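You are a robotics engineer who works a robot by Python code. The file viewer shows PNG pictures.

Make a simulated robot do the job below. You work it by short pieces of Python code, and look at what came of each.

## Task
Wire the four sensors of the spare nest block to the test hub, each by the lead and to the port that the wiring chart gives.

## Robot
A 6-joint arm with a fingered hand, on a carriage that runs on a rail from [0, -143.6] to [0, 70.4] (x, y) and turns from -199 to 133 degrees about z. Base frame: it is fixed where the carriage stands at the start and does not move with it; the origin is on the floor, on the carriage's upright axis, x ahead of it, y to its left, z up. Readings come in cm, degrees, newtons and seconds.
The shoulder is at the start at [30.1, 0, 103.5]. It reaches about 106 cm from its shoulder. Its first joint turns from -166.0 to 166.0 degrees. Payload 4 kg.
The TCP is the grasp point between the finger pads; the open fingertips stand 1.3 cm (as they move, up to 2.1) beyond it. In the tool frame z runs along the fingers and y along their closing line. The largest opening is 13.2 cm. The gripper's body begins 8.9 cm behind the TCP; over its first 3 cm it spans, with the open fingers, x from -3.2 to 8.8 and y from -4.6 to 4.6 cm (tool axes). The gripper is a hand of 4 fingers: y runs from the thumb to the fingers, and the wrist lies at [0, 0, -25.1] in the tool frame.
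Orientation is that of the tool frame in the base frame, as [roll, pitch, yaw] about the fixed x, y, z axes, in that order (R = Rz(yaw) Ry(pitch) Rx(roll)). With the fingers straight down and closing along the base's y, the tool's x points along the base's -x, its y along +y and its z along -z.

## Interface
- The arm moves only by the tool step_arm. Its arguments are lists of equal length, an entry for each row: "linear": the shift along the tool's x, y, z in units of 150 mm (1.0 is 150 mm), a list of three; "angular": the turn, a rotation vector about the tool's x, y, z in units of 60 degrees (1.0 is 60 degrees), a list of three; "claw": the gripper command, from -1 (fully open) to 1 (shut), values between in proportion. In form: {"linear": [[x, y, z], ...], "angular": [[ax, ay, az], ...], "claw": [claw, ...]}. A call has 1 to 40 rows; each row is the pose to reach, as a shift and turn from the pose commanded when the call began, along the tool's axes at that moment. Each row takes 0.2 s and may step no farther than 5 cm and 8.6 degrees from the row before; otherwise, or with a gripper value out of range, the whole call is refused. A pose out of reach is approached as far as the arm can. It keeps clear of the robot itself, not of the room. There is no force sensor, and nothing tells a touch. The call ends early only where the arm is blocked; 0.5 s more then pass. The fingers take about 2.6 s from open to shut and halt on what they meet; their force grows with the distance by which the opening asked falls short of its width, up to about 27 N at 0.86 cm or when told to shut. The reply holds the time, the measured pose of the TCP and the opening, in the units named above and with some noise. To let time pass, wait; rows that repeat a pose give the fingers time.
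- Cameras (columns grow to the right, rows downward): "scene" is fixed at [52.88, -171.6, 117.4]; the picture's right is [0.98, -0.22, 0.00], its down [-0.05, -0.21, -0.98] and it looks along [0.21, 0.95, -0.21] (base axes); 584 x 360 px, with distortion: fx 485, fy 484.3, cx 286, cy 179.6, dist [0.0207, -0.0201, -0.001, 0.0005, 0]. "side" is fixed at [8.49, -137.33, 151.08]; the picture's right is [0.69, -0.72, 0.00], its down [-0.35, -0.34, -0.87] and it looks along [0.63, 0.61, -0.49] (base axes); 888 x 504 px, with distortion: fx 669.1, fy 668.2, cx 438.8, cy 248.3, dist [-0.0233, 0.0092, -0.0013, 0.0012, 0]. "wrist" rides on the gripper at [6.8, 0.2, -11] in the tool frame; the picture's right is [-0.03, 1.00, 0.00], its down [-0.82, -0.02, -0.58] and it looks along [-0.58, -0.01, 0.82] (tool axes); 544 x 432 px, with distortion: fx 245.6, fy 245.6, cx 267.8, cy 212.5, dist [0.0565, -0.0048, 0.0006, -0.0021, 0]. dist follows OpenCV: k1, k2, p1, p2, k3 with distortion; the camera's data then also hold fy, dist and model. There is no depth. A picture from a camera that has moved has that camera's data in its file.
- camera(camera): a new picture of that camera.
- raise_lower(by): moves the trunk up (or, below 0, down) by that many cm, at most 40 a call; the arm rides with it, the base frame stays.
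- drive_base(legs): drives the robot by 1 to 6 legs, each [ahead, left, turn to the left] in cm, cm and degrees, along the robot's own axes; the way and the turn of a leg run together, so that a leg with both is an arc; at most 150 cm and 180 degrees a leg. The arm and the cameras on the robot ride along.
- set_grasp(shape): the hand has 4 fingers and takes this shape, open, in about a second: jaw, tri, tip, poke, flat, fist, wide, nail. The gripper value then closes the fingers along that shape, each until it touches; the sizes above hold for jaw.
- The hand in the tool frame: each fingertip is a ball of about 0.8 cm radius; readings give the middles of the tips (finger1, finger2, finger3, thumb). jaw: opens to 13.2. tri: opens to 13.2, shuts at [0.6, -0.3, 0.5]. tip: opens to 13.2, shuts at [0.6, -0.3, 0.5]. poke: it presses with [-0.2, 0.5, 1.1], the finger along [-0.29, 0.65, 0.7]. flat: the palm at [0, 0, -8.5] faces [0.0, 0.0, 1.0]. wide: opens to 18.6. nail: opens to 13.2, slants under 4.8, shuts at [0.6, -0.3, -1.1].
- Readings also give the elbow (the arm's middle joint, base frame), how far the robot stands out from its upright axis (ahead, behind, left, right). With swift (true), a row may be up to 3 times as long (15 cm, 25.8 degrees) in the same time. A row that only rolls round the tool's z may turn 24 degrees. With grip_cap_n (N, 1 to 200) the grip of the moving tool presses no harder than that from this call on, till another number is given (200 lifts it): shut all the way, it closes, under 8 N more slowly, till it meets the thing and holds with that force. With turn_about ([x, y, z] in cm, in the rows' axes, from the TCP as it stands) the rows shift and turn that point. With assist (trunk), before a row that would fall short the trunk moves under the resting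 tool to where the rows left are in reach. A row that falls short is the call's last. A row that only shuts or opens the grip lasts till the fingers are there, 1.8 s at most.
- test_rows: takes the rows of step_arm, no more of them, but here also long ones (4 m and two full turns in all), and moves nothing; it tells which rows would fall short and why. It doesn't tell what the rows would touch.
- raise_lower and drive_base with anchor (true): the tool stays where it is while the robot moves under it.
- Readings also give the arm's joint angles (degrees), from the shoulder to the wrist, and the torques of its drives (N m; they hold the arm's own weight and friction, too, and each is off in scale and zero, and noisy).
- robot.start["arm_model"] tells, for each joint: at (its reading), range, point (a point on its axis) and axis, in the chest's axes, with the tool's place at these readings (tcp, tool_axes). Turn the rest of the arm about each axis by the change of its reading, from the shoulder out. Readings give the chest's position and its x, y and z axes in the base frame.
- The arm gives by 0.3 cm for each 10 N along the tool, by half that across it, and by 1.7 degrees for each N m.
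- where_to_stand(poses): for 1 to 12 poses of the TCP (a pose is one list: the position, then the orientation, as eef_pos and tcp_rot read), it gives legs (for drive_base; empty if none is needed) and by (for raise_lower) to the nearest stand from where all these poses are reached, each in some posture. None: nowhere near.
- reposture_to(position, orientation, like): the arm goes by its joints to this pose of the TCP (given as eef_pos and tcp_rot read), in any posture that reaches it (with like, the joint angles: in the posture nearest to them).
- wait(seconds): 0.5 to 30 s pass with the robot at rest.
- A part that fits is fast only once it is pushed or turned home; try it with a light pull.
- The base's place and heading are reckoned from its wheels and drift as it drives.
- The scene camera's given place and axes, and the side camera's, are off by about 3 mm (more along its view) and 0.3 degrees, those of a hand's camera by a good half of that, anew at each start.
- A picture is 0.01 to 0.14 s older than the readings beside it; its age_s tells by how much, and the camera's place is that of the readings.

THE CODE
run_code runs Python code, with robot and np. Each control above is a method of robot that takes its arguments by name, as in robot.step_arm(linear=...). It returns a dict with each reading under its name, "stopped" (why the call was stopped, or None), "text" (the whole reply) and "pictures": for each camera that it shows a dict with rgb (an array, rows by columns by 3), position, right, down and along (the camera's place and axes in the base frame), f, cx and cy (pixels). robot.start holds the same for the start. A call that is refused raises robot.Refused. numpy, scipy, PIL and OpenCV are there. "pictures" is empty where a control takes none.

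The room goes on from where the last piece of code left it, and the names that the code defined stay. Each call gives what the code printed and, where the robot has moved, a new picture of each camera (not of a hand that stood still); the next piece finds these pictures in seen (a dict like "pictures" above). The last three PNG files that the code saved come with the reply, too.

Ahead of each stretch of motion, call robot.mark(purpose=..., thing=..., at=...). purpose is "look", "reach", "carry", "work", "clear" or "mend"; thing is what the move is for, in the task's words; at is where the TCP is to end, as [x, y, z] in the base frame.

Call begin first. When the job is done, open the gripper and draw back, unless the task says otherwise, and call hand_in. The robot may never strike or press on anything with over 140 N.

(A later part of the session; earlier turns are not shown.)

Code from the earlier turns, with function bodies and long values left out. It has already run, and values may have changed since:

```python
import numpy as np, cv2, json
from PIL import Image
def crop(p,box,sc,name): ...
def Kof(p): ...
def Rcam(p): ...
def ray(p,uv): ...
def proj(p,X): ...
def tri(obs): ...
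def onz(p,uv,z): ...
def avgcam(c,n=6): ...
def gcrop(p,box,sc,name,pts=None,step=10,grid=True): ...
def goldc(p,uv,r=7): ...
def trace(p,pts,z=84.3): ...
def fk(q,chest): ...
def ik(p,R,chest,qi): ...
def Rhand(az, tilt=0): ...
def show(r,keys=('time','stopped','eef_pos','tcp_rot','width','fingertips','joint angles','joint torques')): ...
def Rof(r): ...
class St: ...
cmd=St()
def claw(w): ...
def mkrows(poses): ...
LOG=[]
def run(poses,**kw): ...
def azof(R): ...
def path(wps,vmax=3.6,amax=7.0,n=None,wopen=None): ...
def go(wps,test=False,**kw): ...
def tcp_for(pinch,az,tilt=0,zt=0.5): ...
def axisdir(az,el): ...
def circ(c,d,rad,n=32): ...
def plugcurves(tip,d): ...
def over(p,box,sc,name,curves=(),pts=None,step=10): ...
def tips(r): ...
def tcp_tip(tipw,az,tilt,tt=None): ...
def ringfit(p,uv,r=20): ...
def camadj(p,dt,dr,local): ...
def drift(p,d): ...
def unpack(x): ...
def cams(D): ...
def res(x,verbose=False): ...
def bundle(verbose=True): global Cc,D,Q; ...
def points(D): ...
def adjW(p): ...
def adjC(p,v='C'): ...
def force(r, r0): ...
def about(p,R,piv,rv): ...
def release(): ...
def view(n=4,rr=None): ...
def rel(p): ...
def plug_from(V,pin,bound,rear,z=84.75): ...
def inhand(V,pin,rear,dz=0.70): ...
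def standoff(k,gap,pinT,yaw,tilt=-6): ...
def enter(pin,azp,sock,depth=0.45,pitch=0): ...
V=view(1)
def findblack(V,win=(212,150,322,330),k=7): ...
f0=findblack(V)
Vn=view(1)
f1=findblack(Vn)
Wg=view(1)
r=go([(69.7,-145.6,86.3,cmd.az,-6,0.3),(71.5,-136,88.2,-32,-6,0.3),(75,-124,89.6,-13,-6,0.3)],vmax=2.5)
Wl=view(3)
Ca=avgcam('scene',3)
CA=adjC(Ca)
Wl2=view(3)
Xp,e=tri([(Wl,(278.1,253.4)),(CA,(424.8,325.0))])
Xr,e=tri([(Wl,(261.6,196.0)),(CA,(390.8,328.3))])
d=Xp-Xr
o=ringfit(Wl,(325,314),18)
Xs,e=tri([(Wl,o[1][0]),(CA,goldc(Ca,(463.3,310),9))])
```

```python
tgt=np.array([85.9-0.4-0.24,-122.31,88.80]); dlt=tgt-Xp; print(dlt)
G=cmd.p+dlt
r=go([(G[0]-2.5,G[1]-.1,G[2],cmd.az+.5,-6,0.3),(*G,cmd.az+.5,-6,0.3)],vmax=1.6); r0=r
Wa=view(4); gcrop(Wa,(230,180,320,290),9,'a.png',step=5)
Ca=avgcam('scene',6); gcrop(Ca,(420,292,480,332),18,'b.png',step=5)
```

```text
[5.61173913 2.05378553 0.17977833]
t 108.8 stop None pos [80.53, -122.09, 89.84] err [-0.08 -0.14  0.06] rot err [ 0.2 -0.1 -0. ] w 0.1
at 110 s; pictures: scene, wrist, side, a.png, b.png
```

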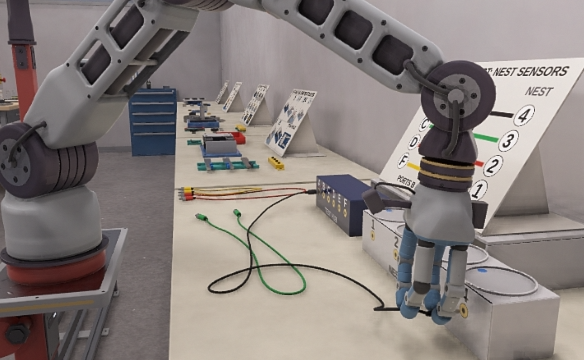

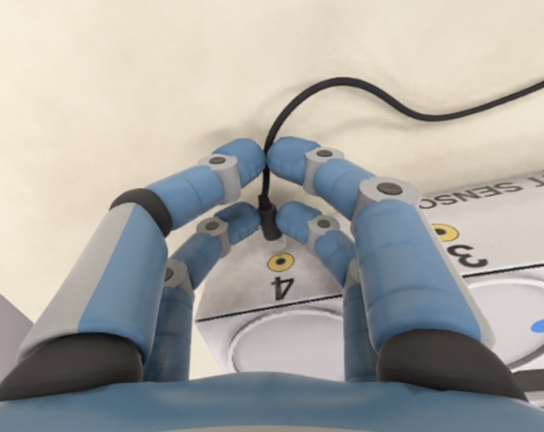

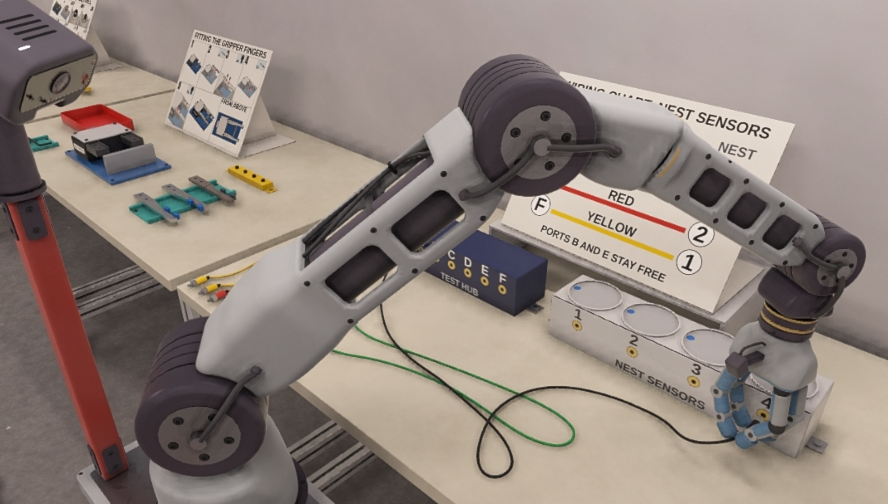

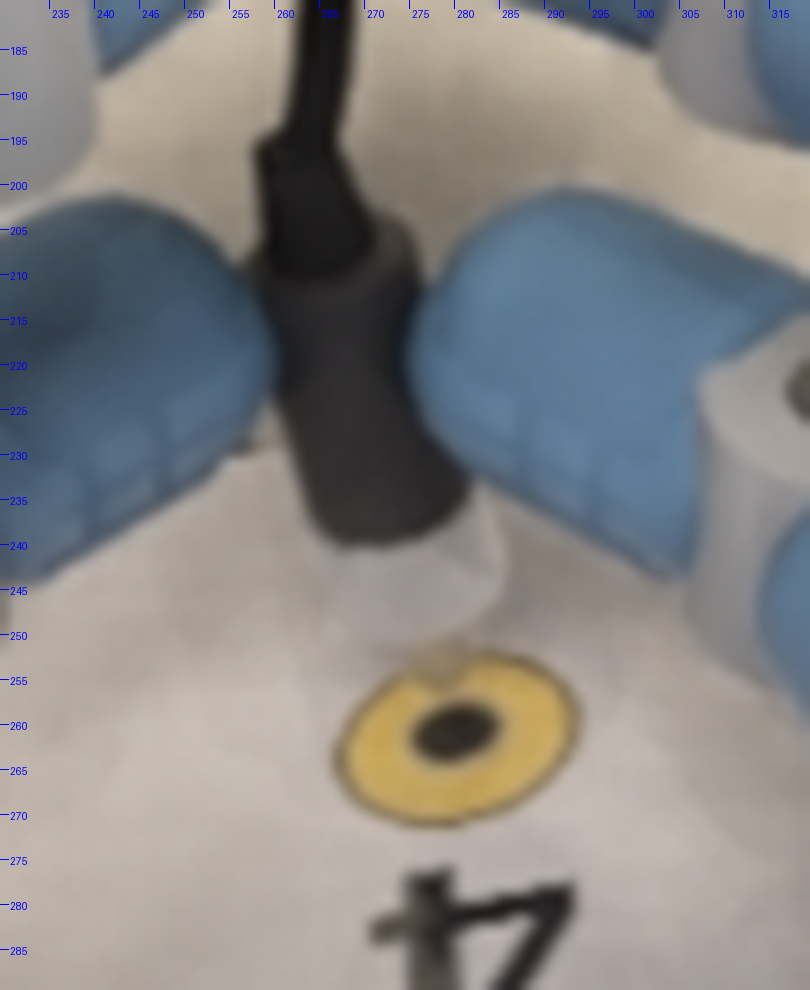

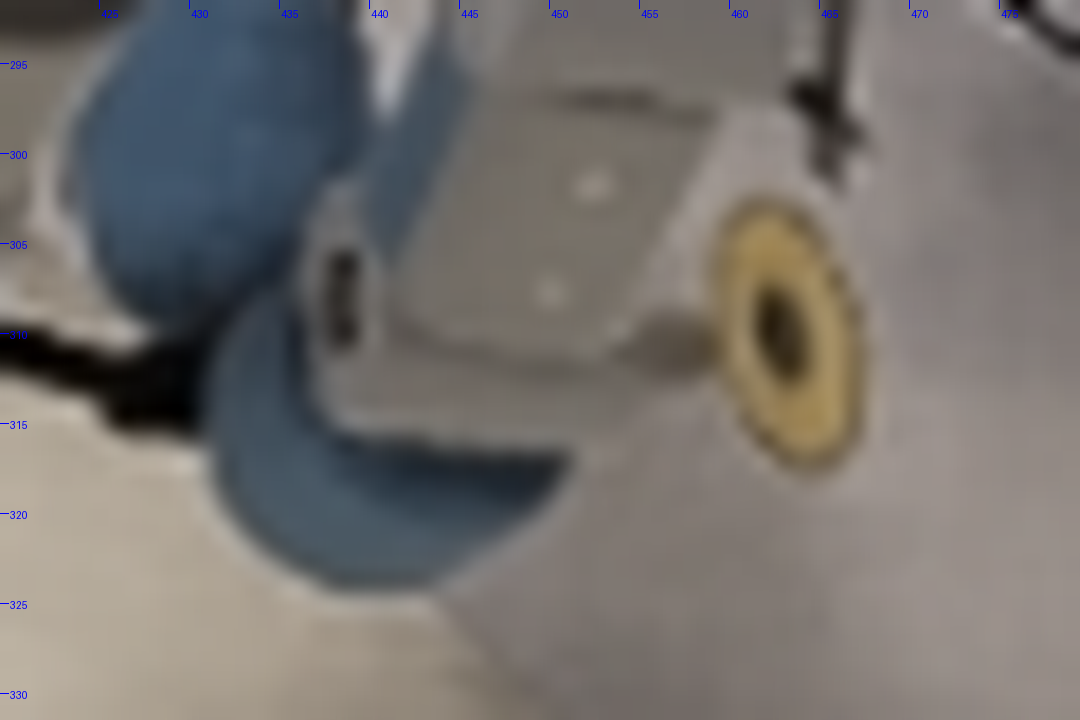

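```python
def aim(Wa,Ca,pw,ps,hw,hs):
    CA=adjC(Ca); Xp,e1=tri([(Wa,pw),(CA,ps)]); Xs,e2=tri([(Wa,hw),(CA,hs)]); print('pin',Xp.round(2),'socket',Xs.round(2),'d',(Xs-Xp).round(2),e1,e2); return Xs-Xp
d=aim(Wa,Ca,(278.3,252.9),(457.8,310.7),(280.2,260.8),(463,310))
robot.mark(purpose='work',thing='black lead, start second plug in nest sensor 4',at=[81.4,-122,89.8])
def start(d,extra=0.14,w=0.3):
    p0=cmd.p.copy(); L=d[0]+extra
    r=run([(p0+[L*f,d[1],d[2]],cmd.R,w) for f in (.25,.55,.8,1)]); print('F',force(r,r0),r['fingertips']); return r
r=start(d)
Wb=view(3); gcrop(Wb,(230,180,320,290),9,'a.png',step=5)
Cb=avgcam('scene',3); gcrop(Cb,(420,292,480,332),18,'b.png',step=5)
```

```text
pin [  85.21 -122.26   88.78] socket [  85.89 -122.28   88.8 ] d [ 0.68 -0.03  0.02] [array([-0. , -0.4]), array([ 0.2, -0.1])] [array([-0. , -0.1]), array([ 0., -0.])]
t 111.9 stop None pos [81.44, -121.84, 89.81] err [0.01 0.13 0.01] rot err [ 0.2 -0.1 -0. ] w 0.11
F [ 0.1 -0.4  0. ] [[1.74, 0.91, 0.49], [-1.81, 1.06, 0.49], [-1.81, -0.81, 0.47], [1.8, -0.77, 0.57]]
at 113 s; pictures: scene, wrist, side, a.png, b.png
```

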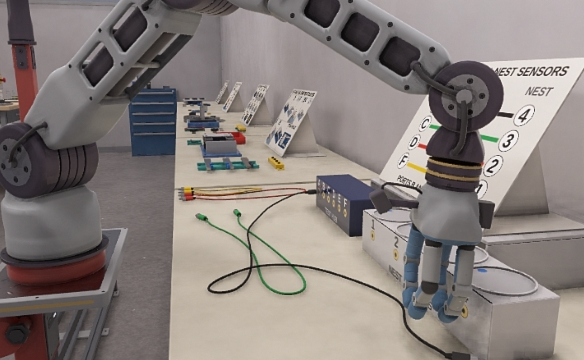

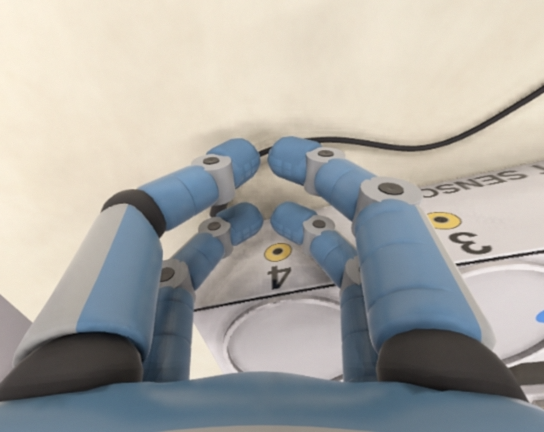

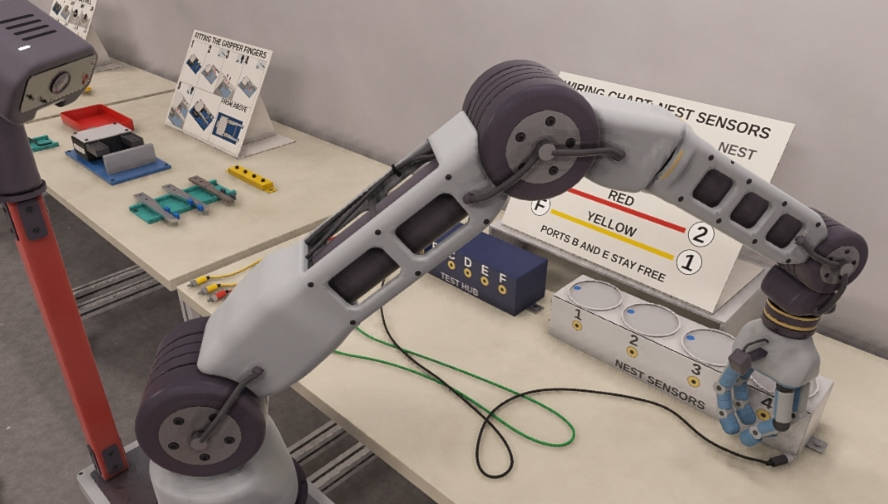

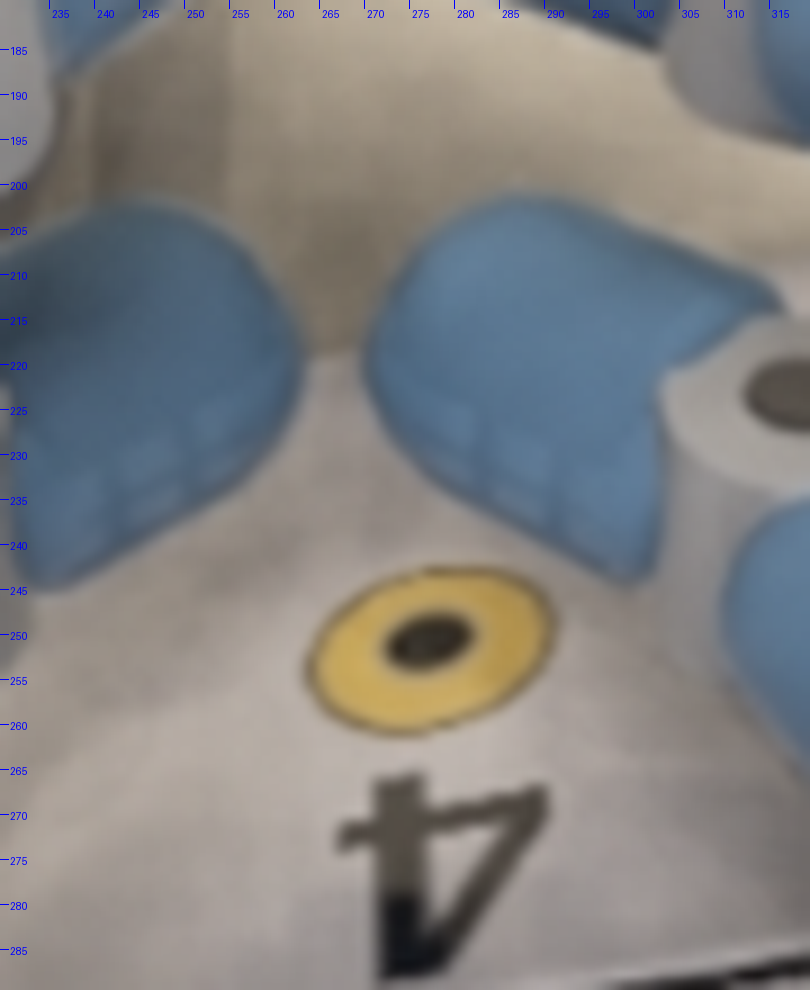

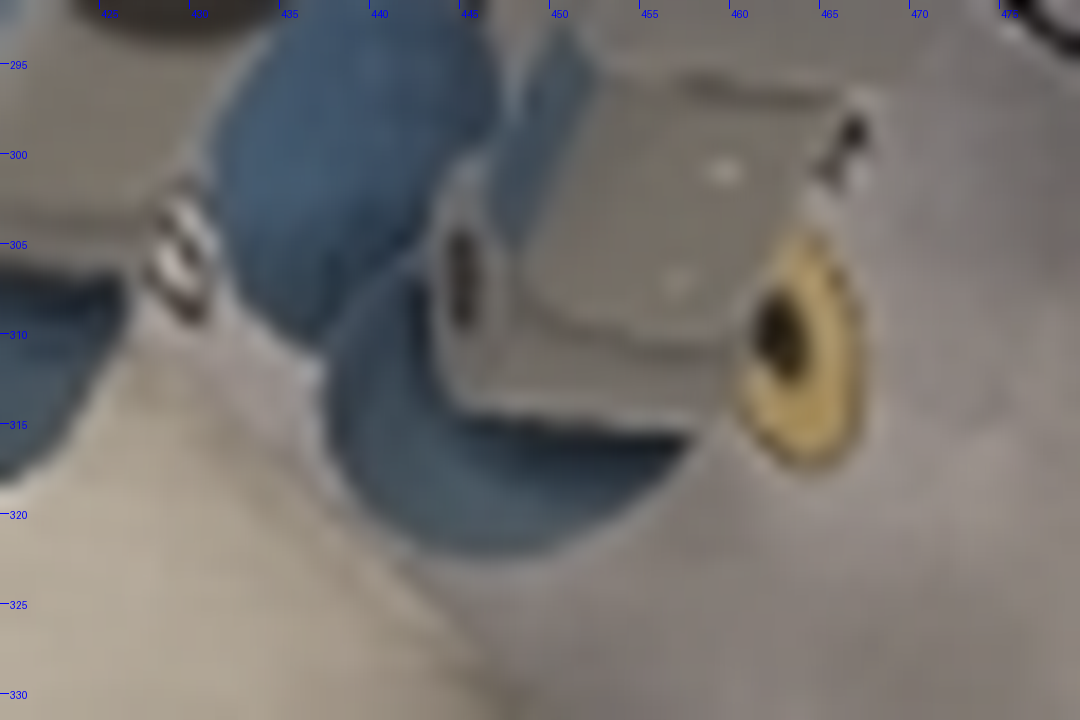

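```python
robot.mark(purpose='mend',thing='black lead, pick up the dropped plug with the nail shape',at=[79,-126,84.5])
r=go([(75,-125,92.5,-12,-6,2.5)])
V0=view(1)
r=robot.set_grasp(shape='nail'); show(r,('time','width','shape','fingertips')); cmd.w=13.2
V1=view(1)
r=run([(cmd.p,cmd.R,2.3)]); show(r)
V=view(2); gcrop(V,(120,100,420,340),4,'a.png',step=20)
C=avgcam('scene',2); gcrop(C,(300,200,500,360),6,'b.png',step=20)
Image.fromarray(V1['rgb']).save('c.png')
```

```text
t 114.7 stop None pos [75.04, -125.12, 92.52] err [ 0.04 -0.12  0.02] rot err [ 0.3 -0.3 -0. ] w 2.47
time : 115.6
width : 12.41
shape : nail
fingertips : [[1.77, 7.27, 0.65], [-1.8, 7.23, 0.49], [-1.88, -7.24, 0.61], [1.87, -7.36, 0.52]]
t 118.3 stop None pos [75.06, -125.12, 92.5] err [ 0.06 -0.12  0.  ] rot err [ 0.2 -0.1  0.1] w 2.27
time : 118.3
stopped : None
eef_pos : [75.06, -125.12, 92.5]
tcp_rot : [179.8, -5.9, 168.1]
width : 2.27
fingertips : [[1.79, 1.89, -1.08], [-1.84, 1.93, -1.07], [-1.86, -1.85, -1.18], [1.73, -1.96, -1.14]]
joint angles : [42.2, 39.2, 0.0, 82.4, -3.1, 63.6, -118.7]
joint torques : [0.08, -19.23, 0.44, -6.59, -0.17, 0.13, 0.05]
at 118 s; pictures: scene, wrist, side, a.png, b.png, c.png
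```

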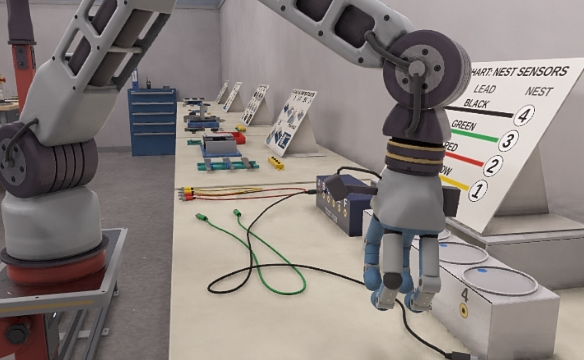

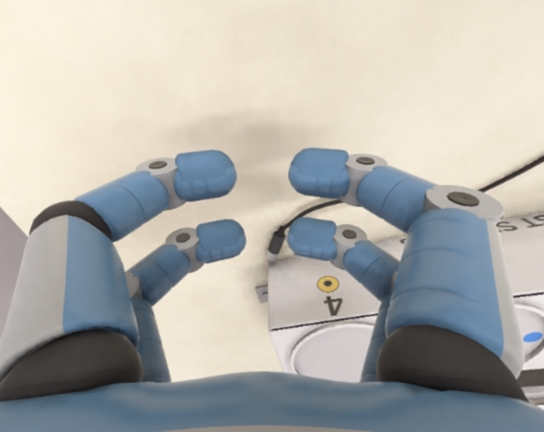

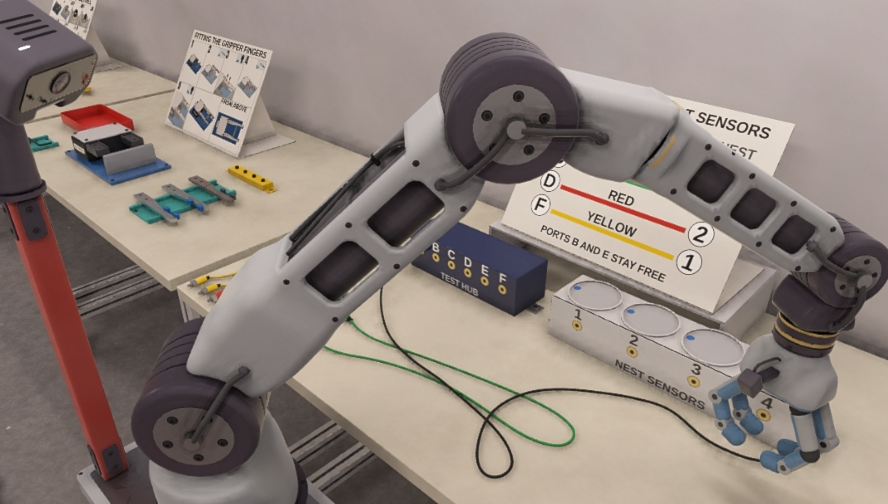

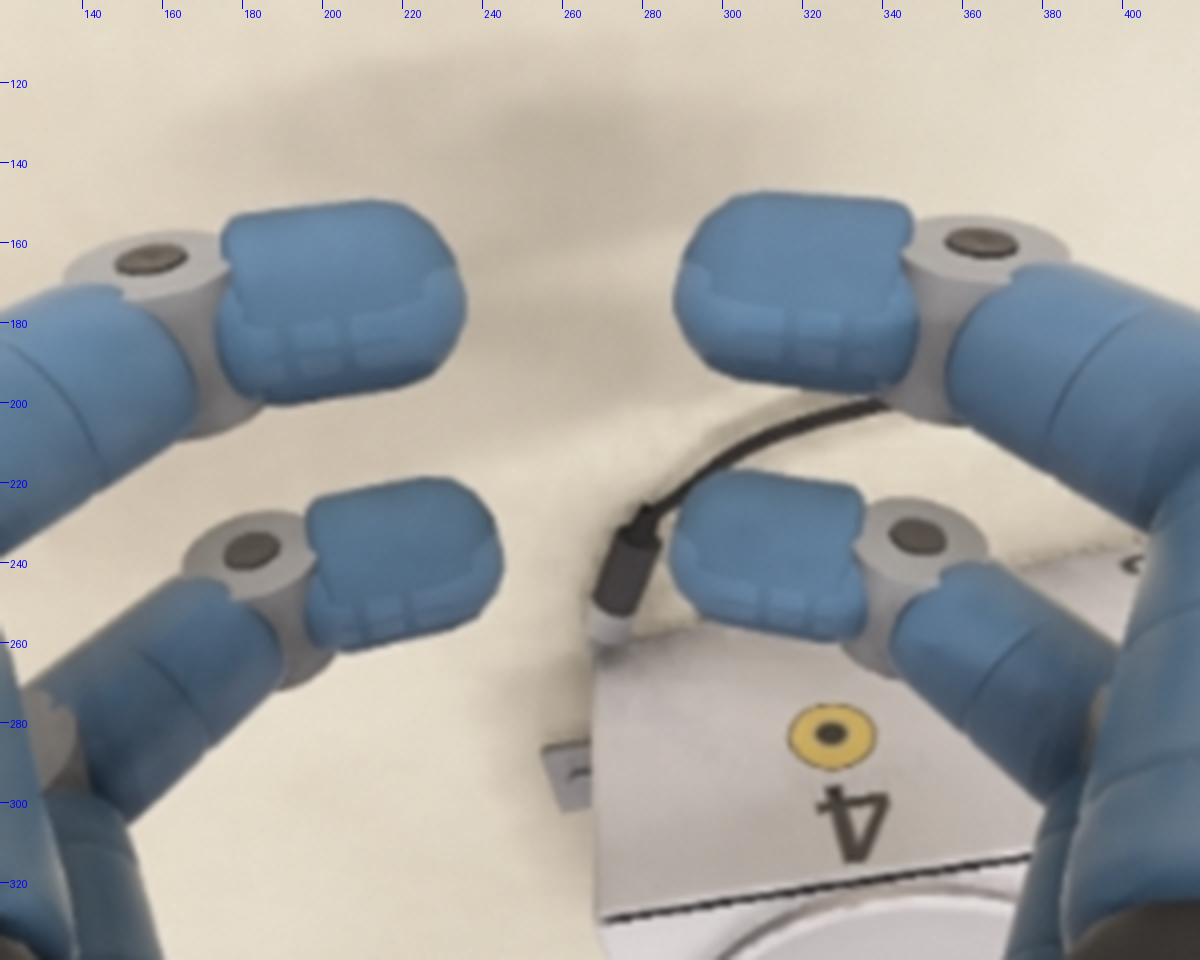

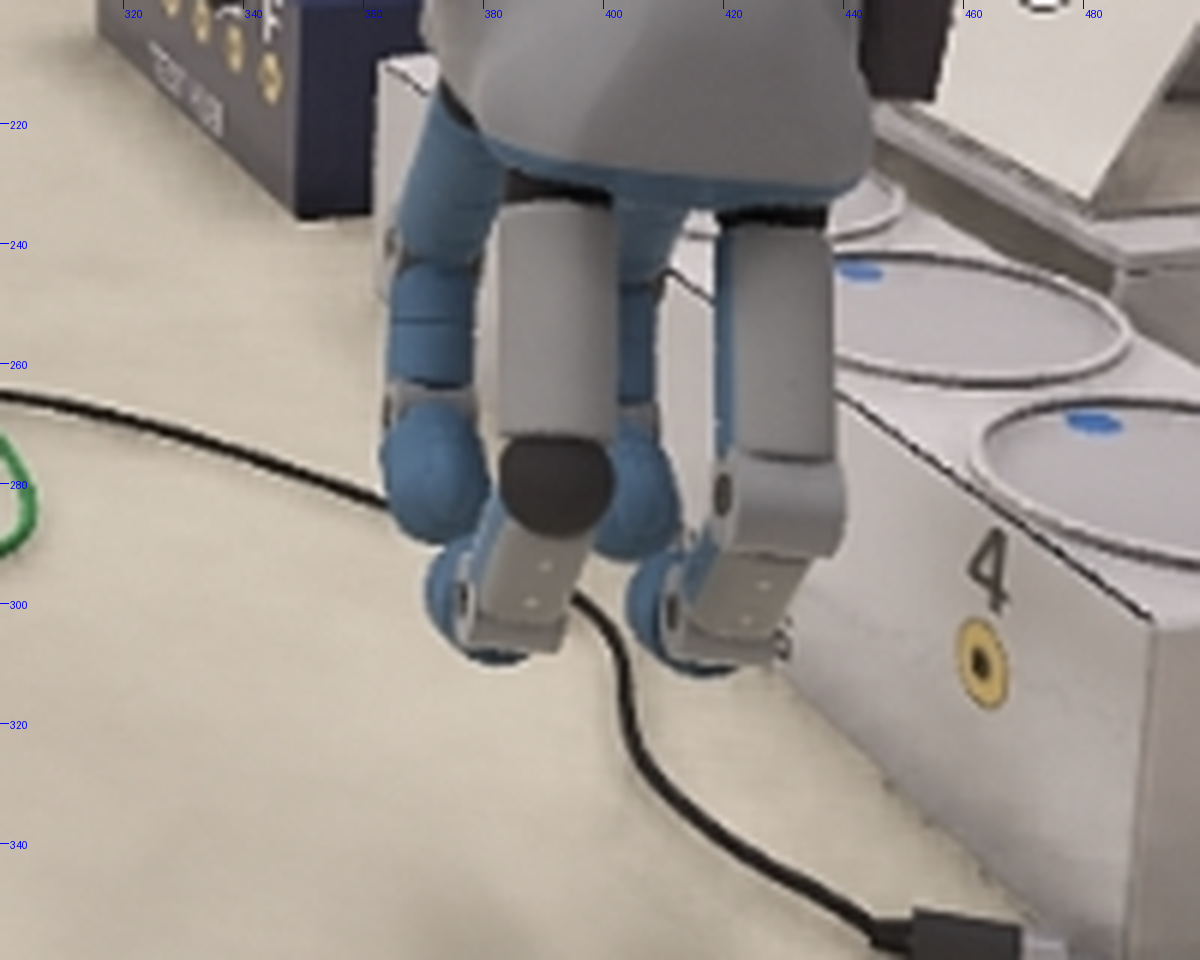

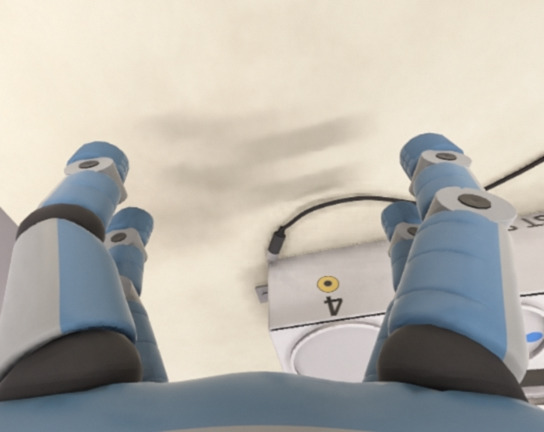

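```python
V=view(6); gcrop(V,(245,205,315,285),11,'a.png',step=5)
C=avgcam('scene',4); CA=adjC(C); gcrop(C,(430,325,500,360),16,'b.png',step=5)
pinch,az=plug_from(V,(269.5,263),(272.3,253.2),(279,235.3),84.75)
print('nest corner bottom',onz(V,(267.8,262),84.3).round(2))
X,e=tri([(V,(269.5,329.5)),(CA,(491.5,303.5))]);print('nest top corner',X.round(2),e)
for uv in [(282,227),(295,217),(315,207),(340,201),(490,184),(543,157)]: print(onz(V,uv,84.4).round(1))
S=avgcam('side',3); gcrop(S,(700,340,860,490),6,'c.png',step=10)
```

```text
pin-bound 1.76 body 2.18 az -26.2 pinch [  83.38 -126.1    84.75]
nest corner bottom [  86.28 -127.58   84.3 ]
nest top corner [  85.97 -127.4    92.19] [array([-0.1, -0.4]), array([ 0.1, -0.2])]
[  82.3 -125.2   84.4]
[  81.5 -123.8   84.4]
[  80.9 -121.9   84.4]
[  80.8 -119.6   84.4]
[  82.2 -107.4   84.4]
[  80.7 -104.    84.4]
at 118 s; pictures: a.png, b.png, c.png
```

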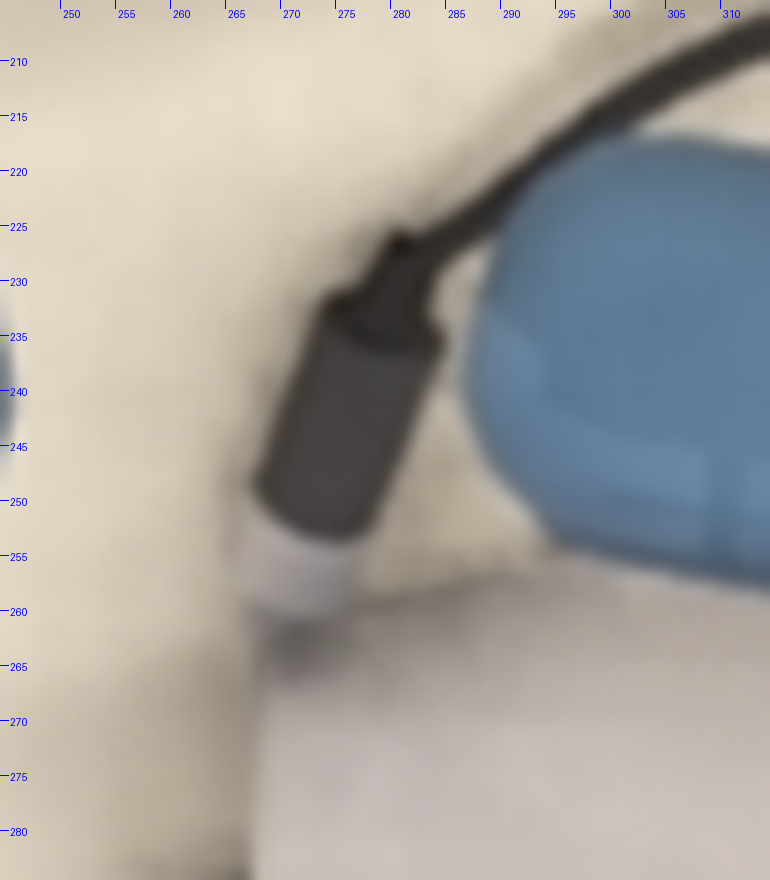

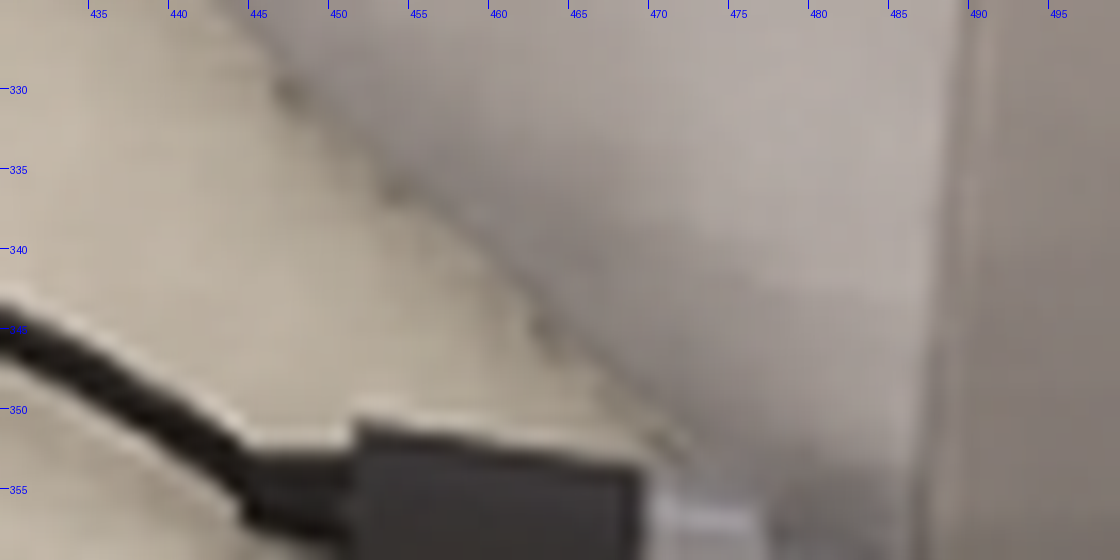

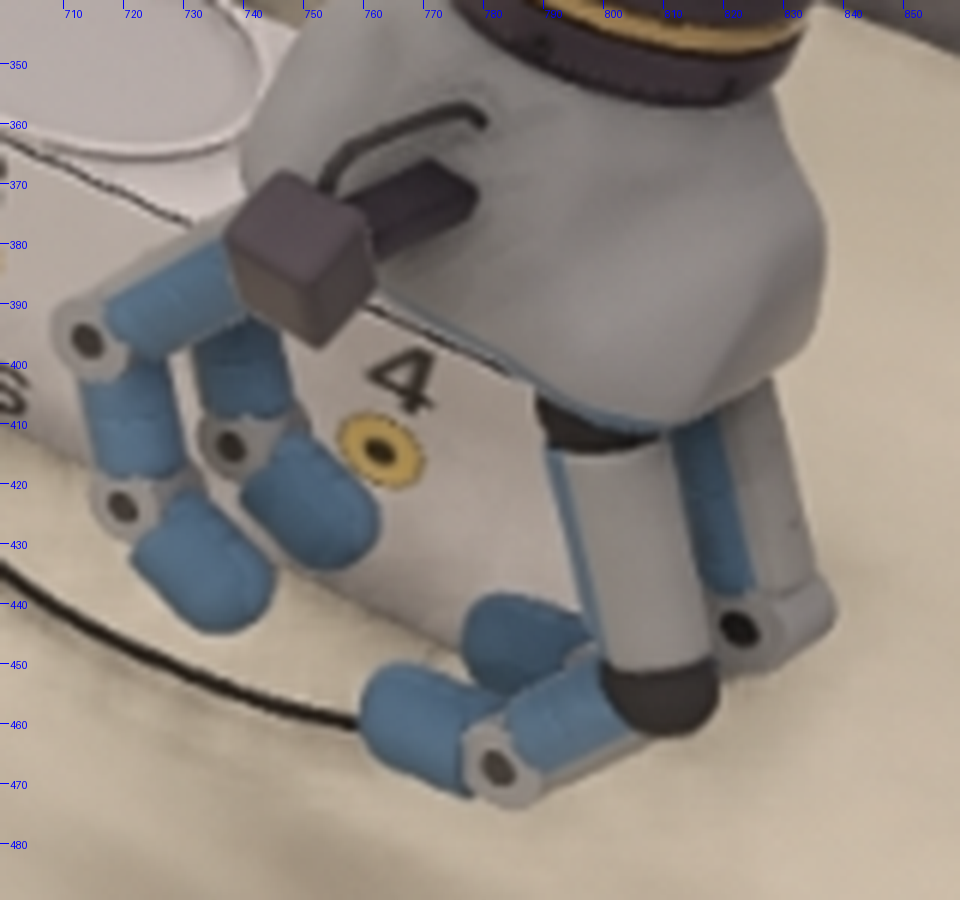

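```python
SA=adjC(S,'S'); Rm=Rof(LOG[-1][2]); pm=cmd.p+[-0.08,0,0.05]
for n,o in [('f1 distal',[(V,(365,160)),(SA,(720,423.7))]),('f1 mid',[(V,(462,198)),(SA,(714,396))]),('th distal',[(V,(157,164)),(SA,(782.5,467.5)),(CA,(376.5,299.5))]),('f2 distal',[(V,(349,233.6)),(SA,(738,413.8))]),('f3 mid',[(SA,(823,444.3)),(CA,(420,281.8))]),('f3 distal',[(V,(182.5,237)),(CA,(411.7,301.3))])]:
    X,e=tri(o);print(n,(Rm.T@(X-pm)).round(2),np.abs(e).max())
over(CA,(350,190,480,320),8,'a.png',[circ(t,CA['along'],0.8) for t in pm+np.array(LOG[-1][2]['fingertips'])@Rm.T]+[pm+np.array([[x,y,z] for x,y,z in [(-3.2,-4.6,-8.9),(-3.2,4.6,-8.9),(3.2,4.6,-8.9),(3.2,-4.6,-8.9),(-3.2,-4.6,-8.9)]])@Rm.T])
over(V,(160,135,380,275),5,'b.png',[circ(t,V['along'],0.8) for t in pm+np.array(LOG[-1][2]['fingertips'])@Rm.T])
```

```text
f1 distal [ 2.67  3.89 -2.06] 1.0
f1 mid [ 2.76  5.56 -5.02] 1.0
th distal [ 2.65 -4.13 -1.92] 0.4
f2 distal [-1.1   3.94 -1.96] 0.5
f3 mid [-0.92 -5.75 -4.97] 0.0
f3 distal [-1.03 -3.97 -1.99] 0.1
at 118 s; pictures: a.png, b.png
```

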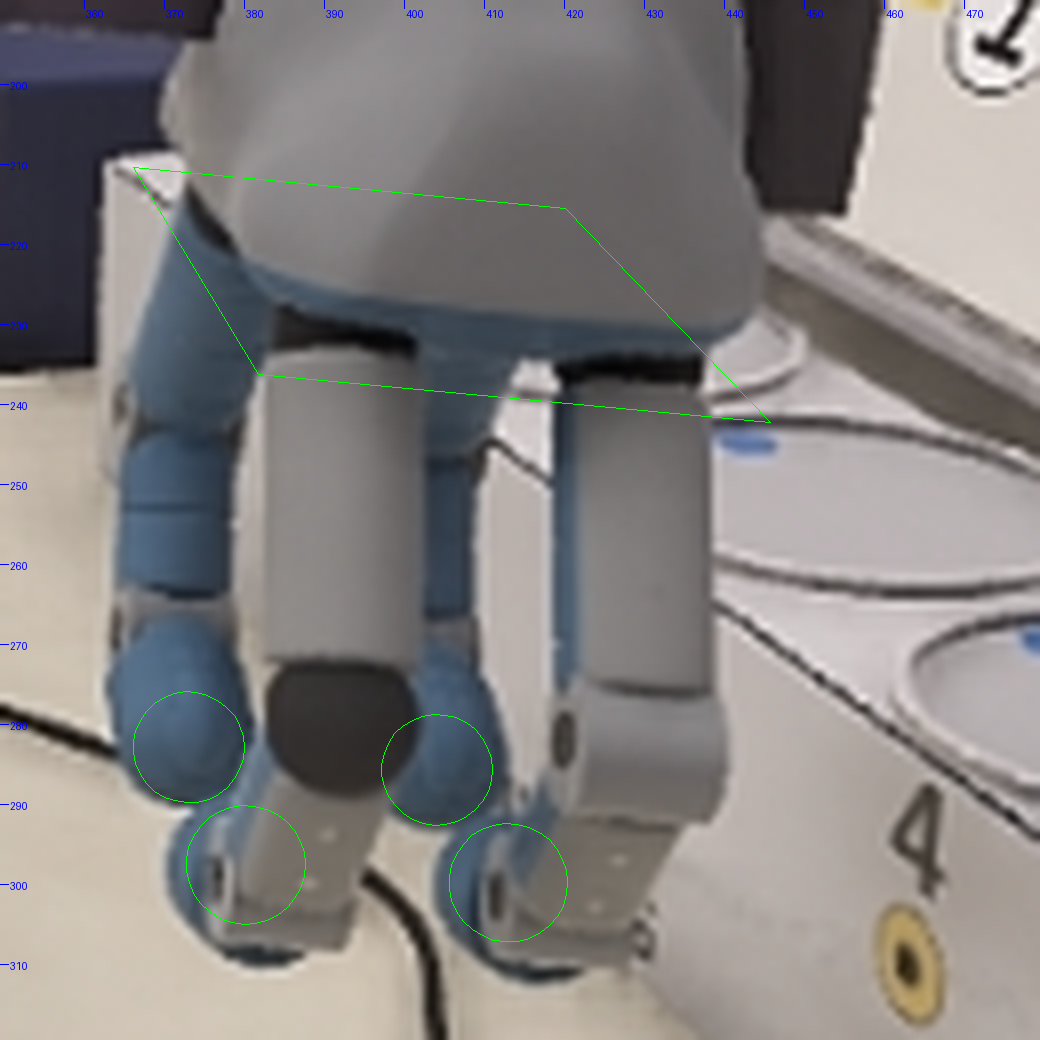

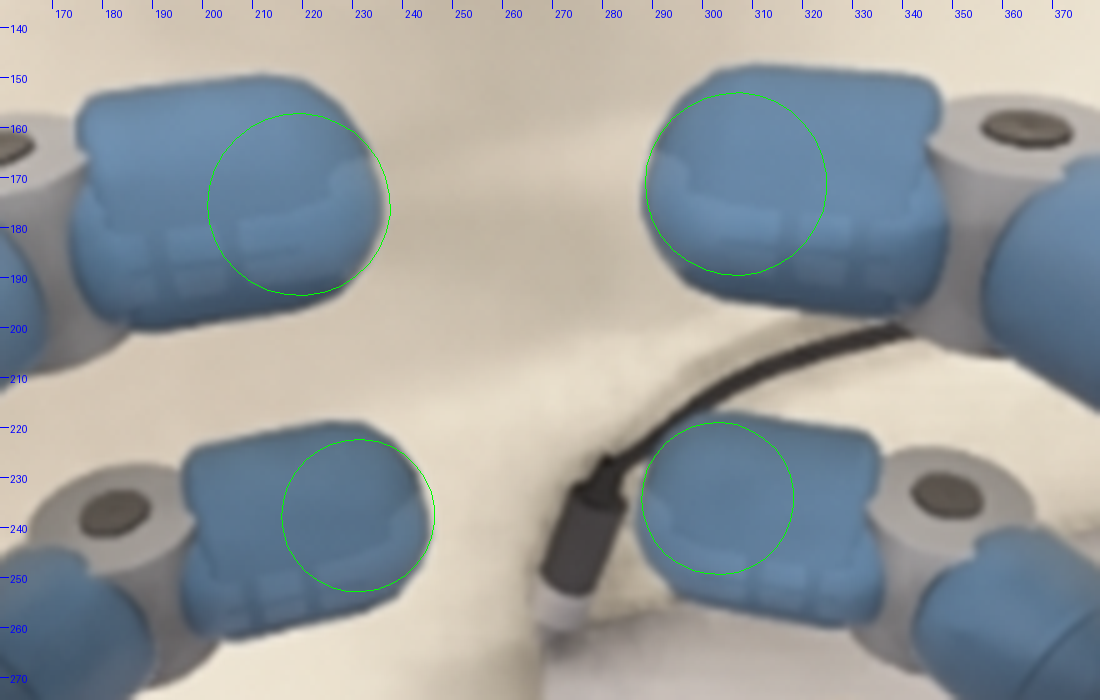

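```python
Xr,e=tri([(V,(281.7,227)),(CA,(444.8,354.6))]);print('tail',Xr.round(2),e)
for zz in [Xr[2]]:
    a=onz(V,(271.3,255.5),zz); d=(a-Xr)/np.linalg.norm(a-Xr); print(np.degrees(np.arctan2(d[1],d[0])),np.linalg.norm(a-Xr))
    tip=Xr+4.55*d; print('tip',tip.round(2),'pinch',(tip-2.9*d).round(2))
over(V,(245,205,315,285),11,'a.png',plugcurves(tip,d),step=5)
over(CA,(430,325,500,360),16,'b.png',plugcurves(tip,d),step=5)
```

```text
tail [  81.97 -125.22   84.98] [array([0. , 0.2]), array([-0.2,  0.1])]
-29.37451899222358 3.4537197115864653
tip [  85.94 -127.45   84.98] pinch [  83.41 -126.03   84.98]
at 118 s; pictures: a.png, b.png
```

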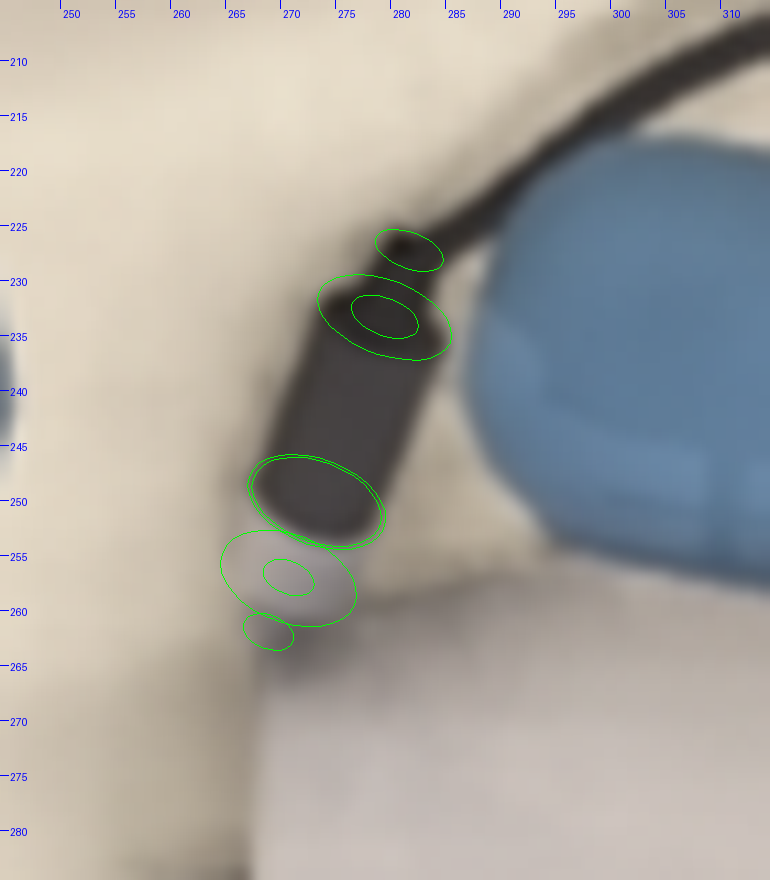

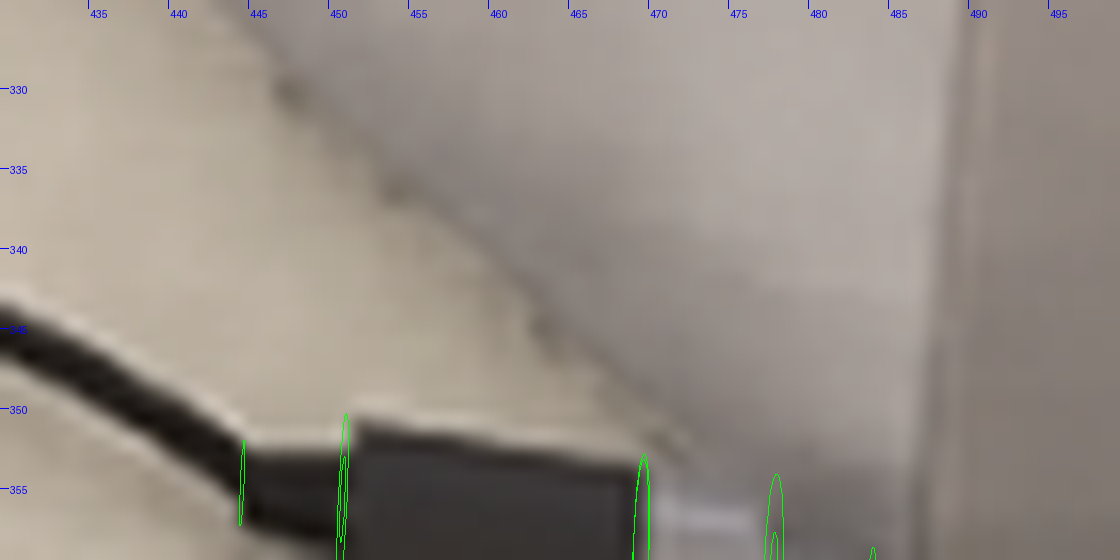

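```python
rH=LOG[-1][2]
T=tcp_for((83.3,-125.97,85.0),-8,-3,-1.1)+np.array([0.08,0,0]);print(T)
r=go([(T[0]-1.6,T[1]+.2,87.5,-9,-4,2.3),(T[0]-.2,T[1],85.6,-8,-3,2.3),(T[0],T[1],84.05,-8,-3,2.3)],vmax=1.5); show(r);print(force(r,rH))
Wg=view(3); gcrop(Wg,(190,150,350,300),6,'a.png',step=10)
C=avgcam('scene',3); gcrop(C,(390,270,520,360),8,'b.png',step=10)
```

```text
[  81.54295102 -125.7118196    83.99571223]
t 120.7 stop None pos [81.46, -125.71, 84.04] err [-0.08  0.   -0.01] rot err [ 0.2  0.3 -0.1] w 2.23
time : 120.7
stopped : None
eef_pos : [81.46, -125.71, 84.04]
tcp_rot : [179.8, -3.3, 171.9]
width : 2.23
fingertips : [[1.79, 1.89, -1.08], [-1.84, 1.93, -1.07], [-1.86, -1.85, -1.18], [1.82, -1.91, -1.02]]
joint angles : [39.3, 50.4, 0.0, 74.5, -1.8, 57.9, -120.2]
joint torques : [0.36, -21.34, 0.41, -6.31, -0.13, 0.01, 0.0]
[ 0.1 -0.2  1.9]
at 121 s; pictures: scene, wrist, side, a.png, b.png
```

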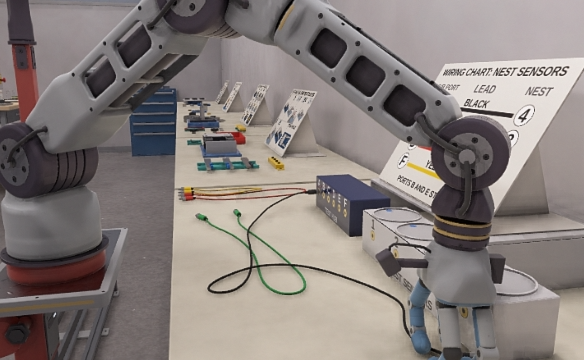

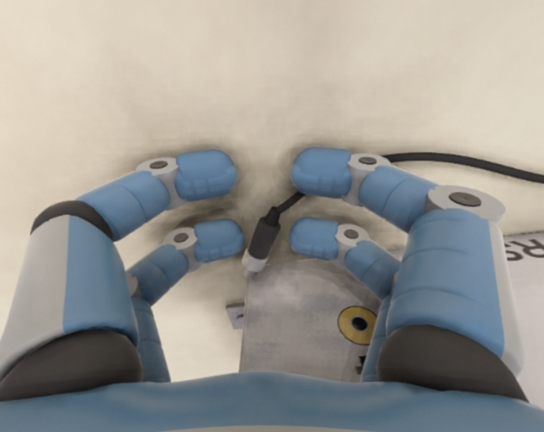

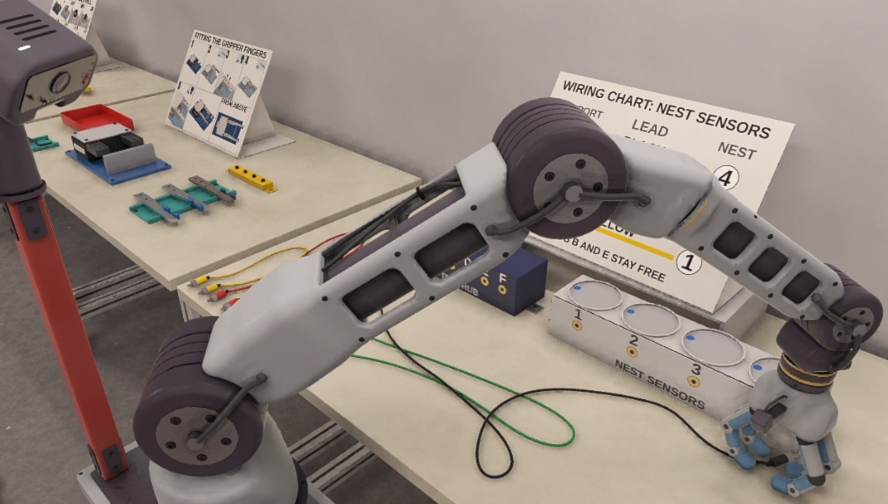

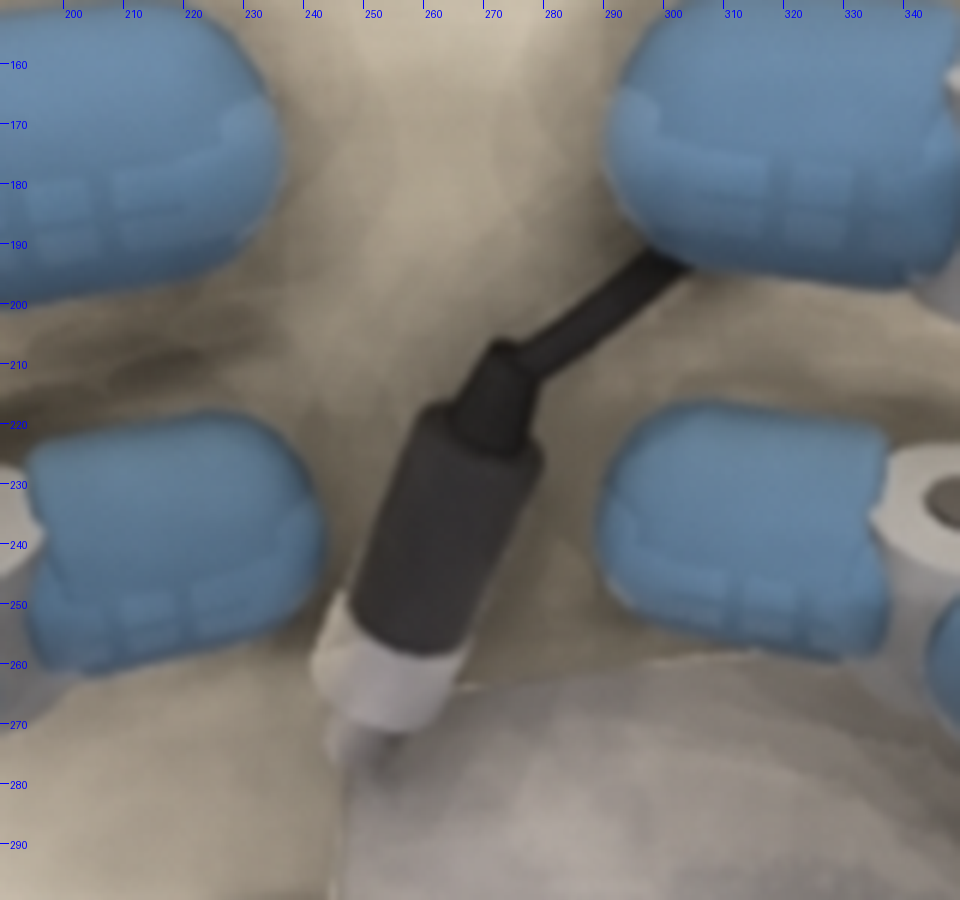

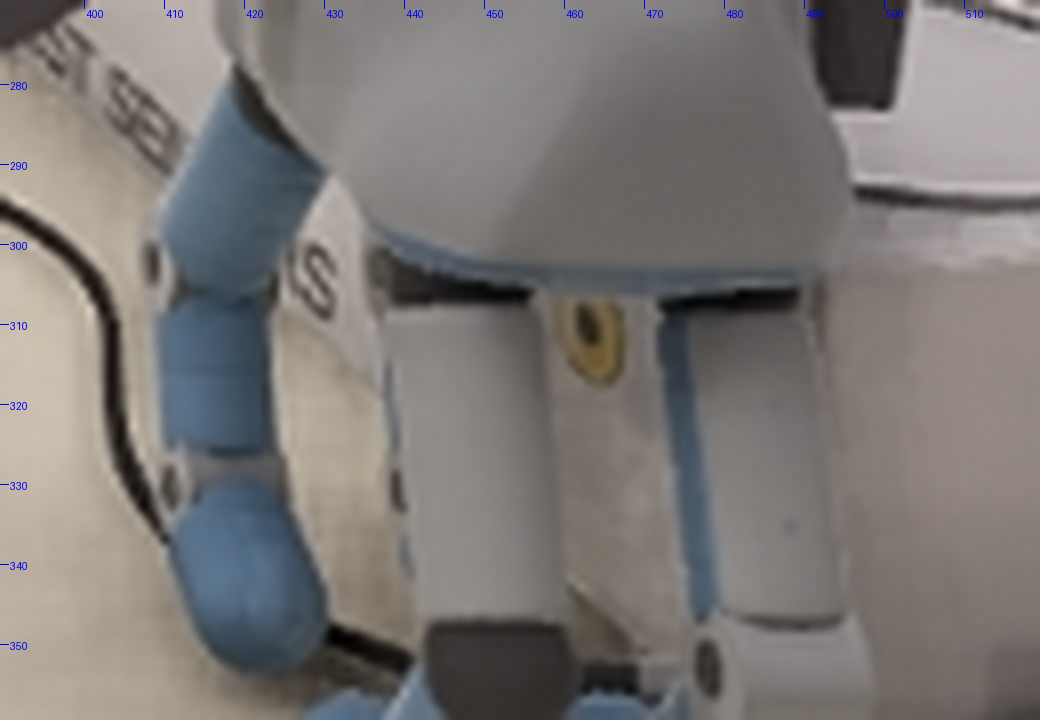

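```python
free_t=[9.2,15.7,19.1,20.5,25.7,51.4,55.4,68.0,74.3,76.1,88.2,93.1,100.9,107.0,108.8,111.9,114.7,118.3]
FS=[l[2] for l in LOG if l[2]['time'] in free_t]
def feats(q):
    q=np.radians(q); return np.array([np.sin(q[1]),np.sin(q[1]+q[3]),np.sin(q[1]+q[3]+q[5])*np.cos(q[4]),1])
A_=np.array([feats(x['joint angles']) for x in FS]); Tq=np.array([x['joint torques'] for x in FS]); GC={}
for j,cols in [(0,[3]),(1,[0,1,2,3]),(3,[1,2,3]),(4,[3]),(5,[2,3])]:
    c=np.zeros(4); c[cols]=np.linalg.lstsq(A_[:,cols],Tq[:,j],rcond=None)[0]; GC[j]=c; print(j,c.round(2),(Tq[:,j]-A_@c).std().round(2))
def F(r):
    t=np.zeros(7)
    for j in GC: t[j]=feats(r['joint angles'])@GC[j]
    return force(r,{'joint torques':t})
for l in LOG:
    if l[2]['time'] in (10.9,13.6,21.8,61.1,66.2,104.0,120.7): print(l[2]['time'],F(l[2]),l[2]['eef_pos'][2])
p0=cmd.p+np.array([-0.03,-0.12,-0.2])
r=run([(p0,cmd.R,2.3),(p0,cmd.R,2.3)]); print(F(r),r['fingertips'])
```

```text
0 [0.   0.   0.   0.07] 0.25
1 [-21.39  -0.83  -3.72  -5.17] 0.21
3 [ 0.   -4.9   0.89 -2.36] 0.19
4 [ 0.   0.   0.  -0.1] 0.09
5 [ 0.    0.   -1.58 -0.02] 0.05
10.9 [-0.5  0.2 -0.8] 85.61
13.6 [-0.2  0.2 -1.6] 85.56
21.8 [ 3.4  0.2 -0.2] 89.52
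61.1 [ 0.4  1.5 -6.5] 85.58
66.2 [ 0.6 -1.4 -6.4] 85.62
104.0 [-0.1 -0.1 -1.2] 85.67
120.7 [ 0.1 -0.3 -1.1] 84.04
t 121.2 stop None pos [81.52, -125.92, 83.86] err [ 0.01 -0.09  0.01] rot err [ 0.1  0.2 -0.1] w 2.23
[ 0.1 -0.  -0.4] [[1.79, 1.89, -1.08], [-1.84, 1.93, -1.07], [-1.86, -1.85, -1.18], [1.82, -1.91, -1.02]]
at 121 s; pictures: scene, wrist, side
```

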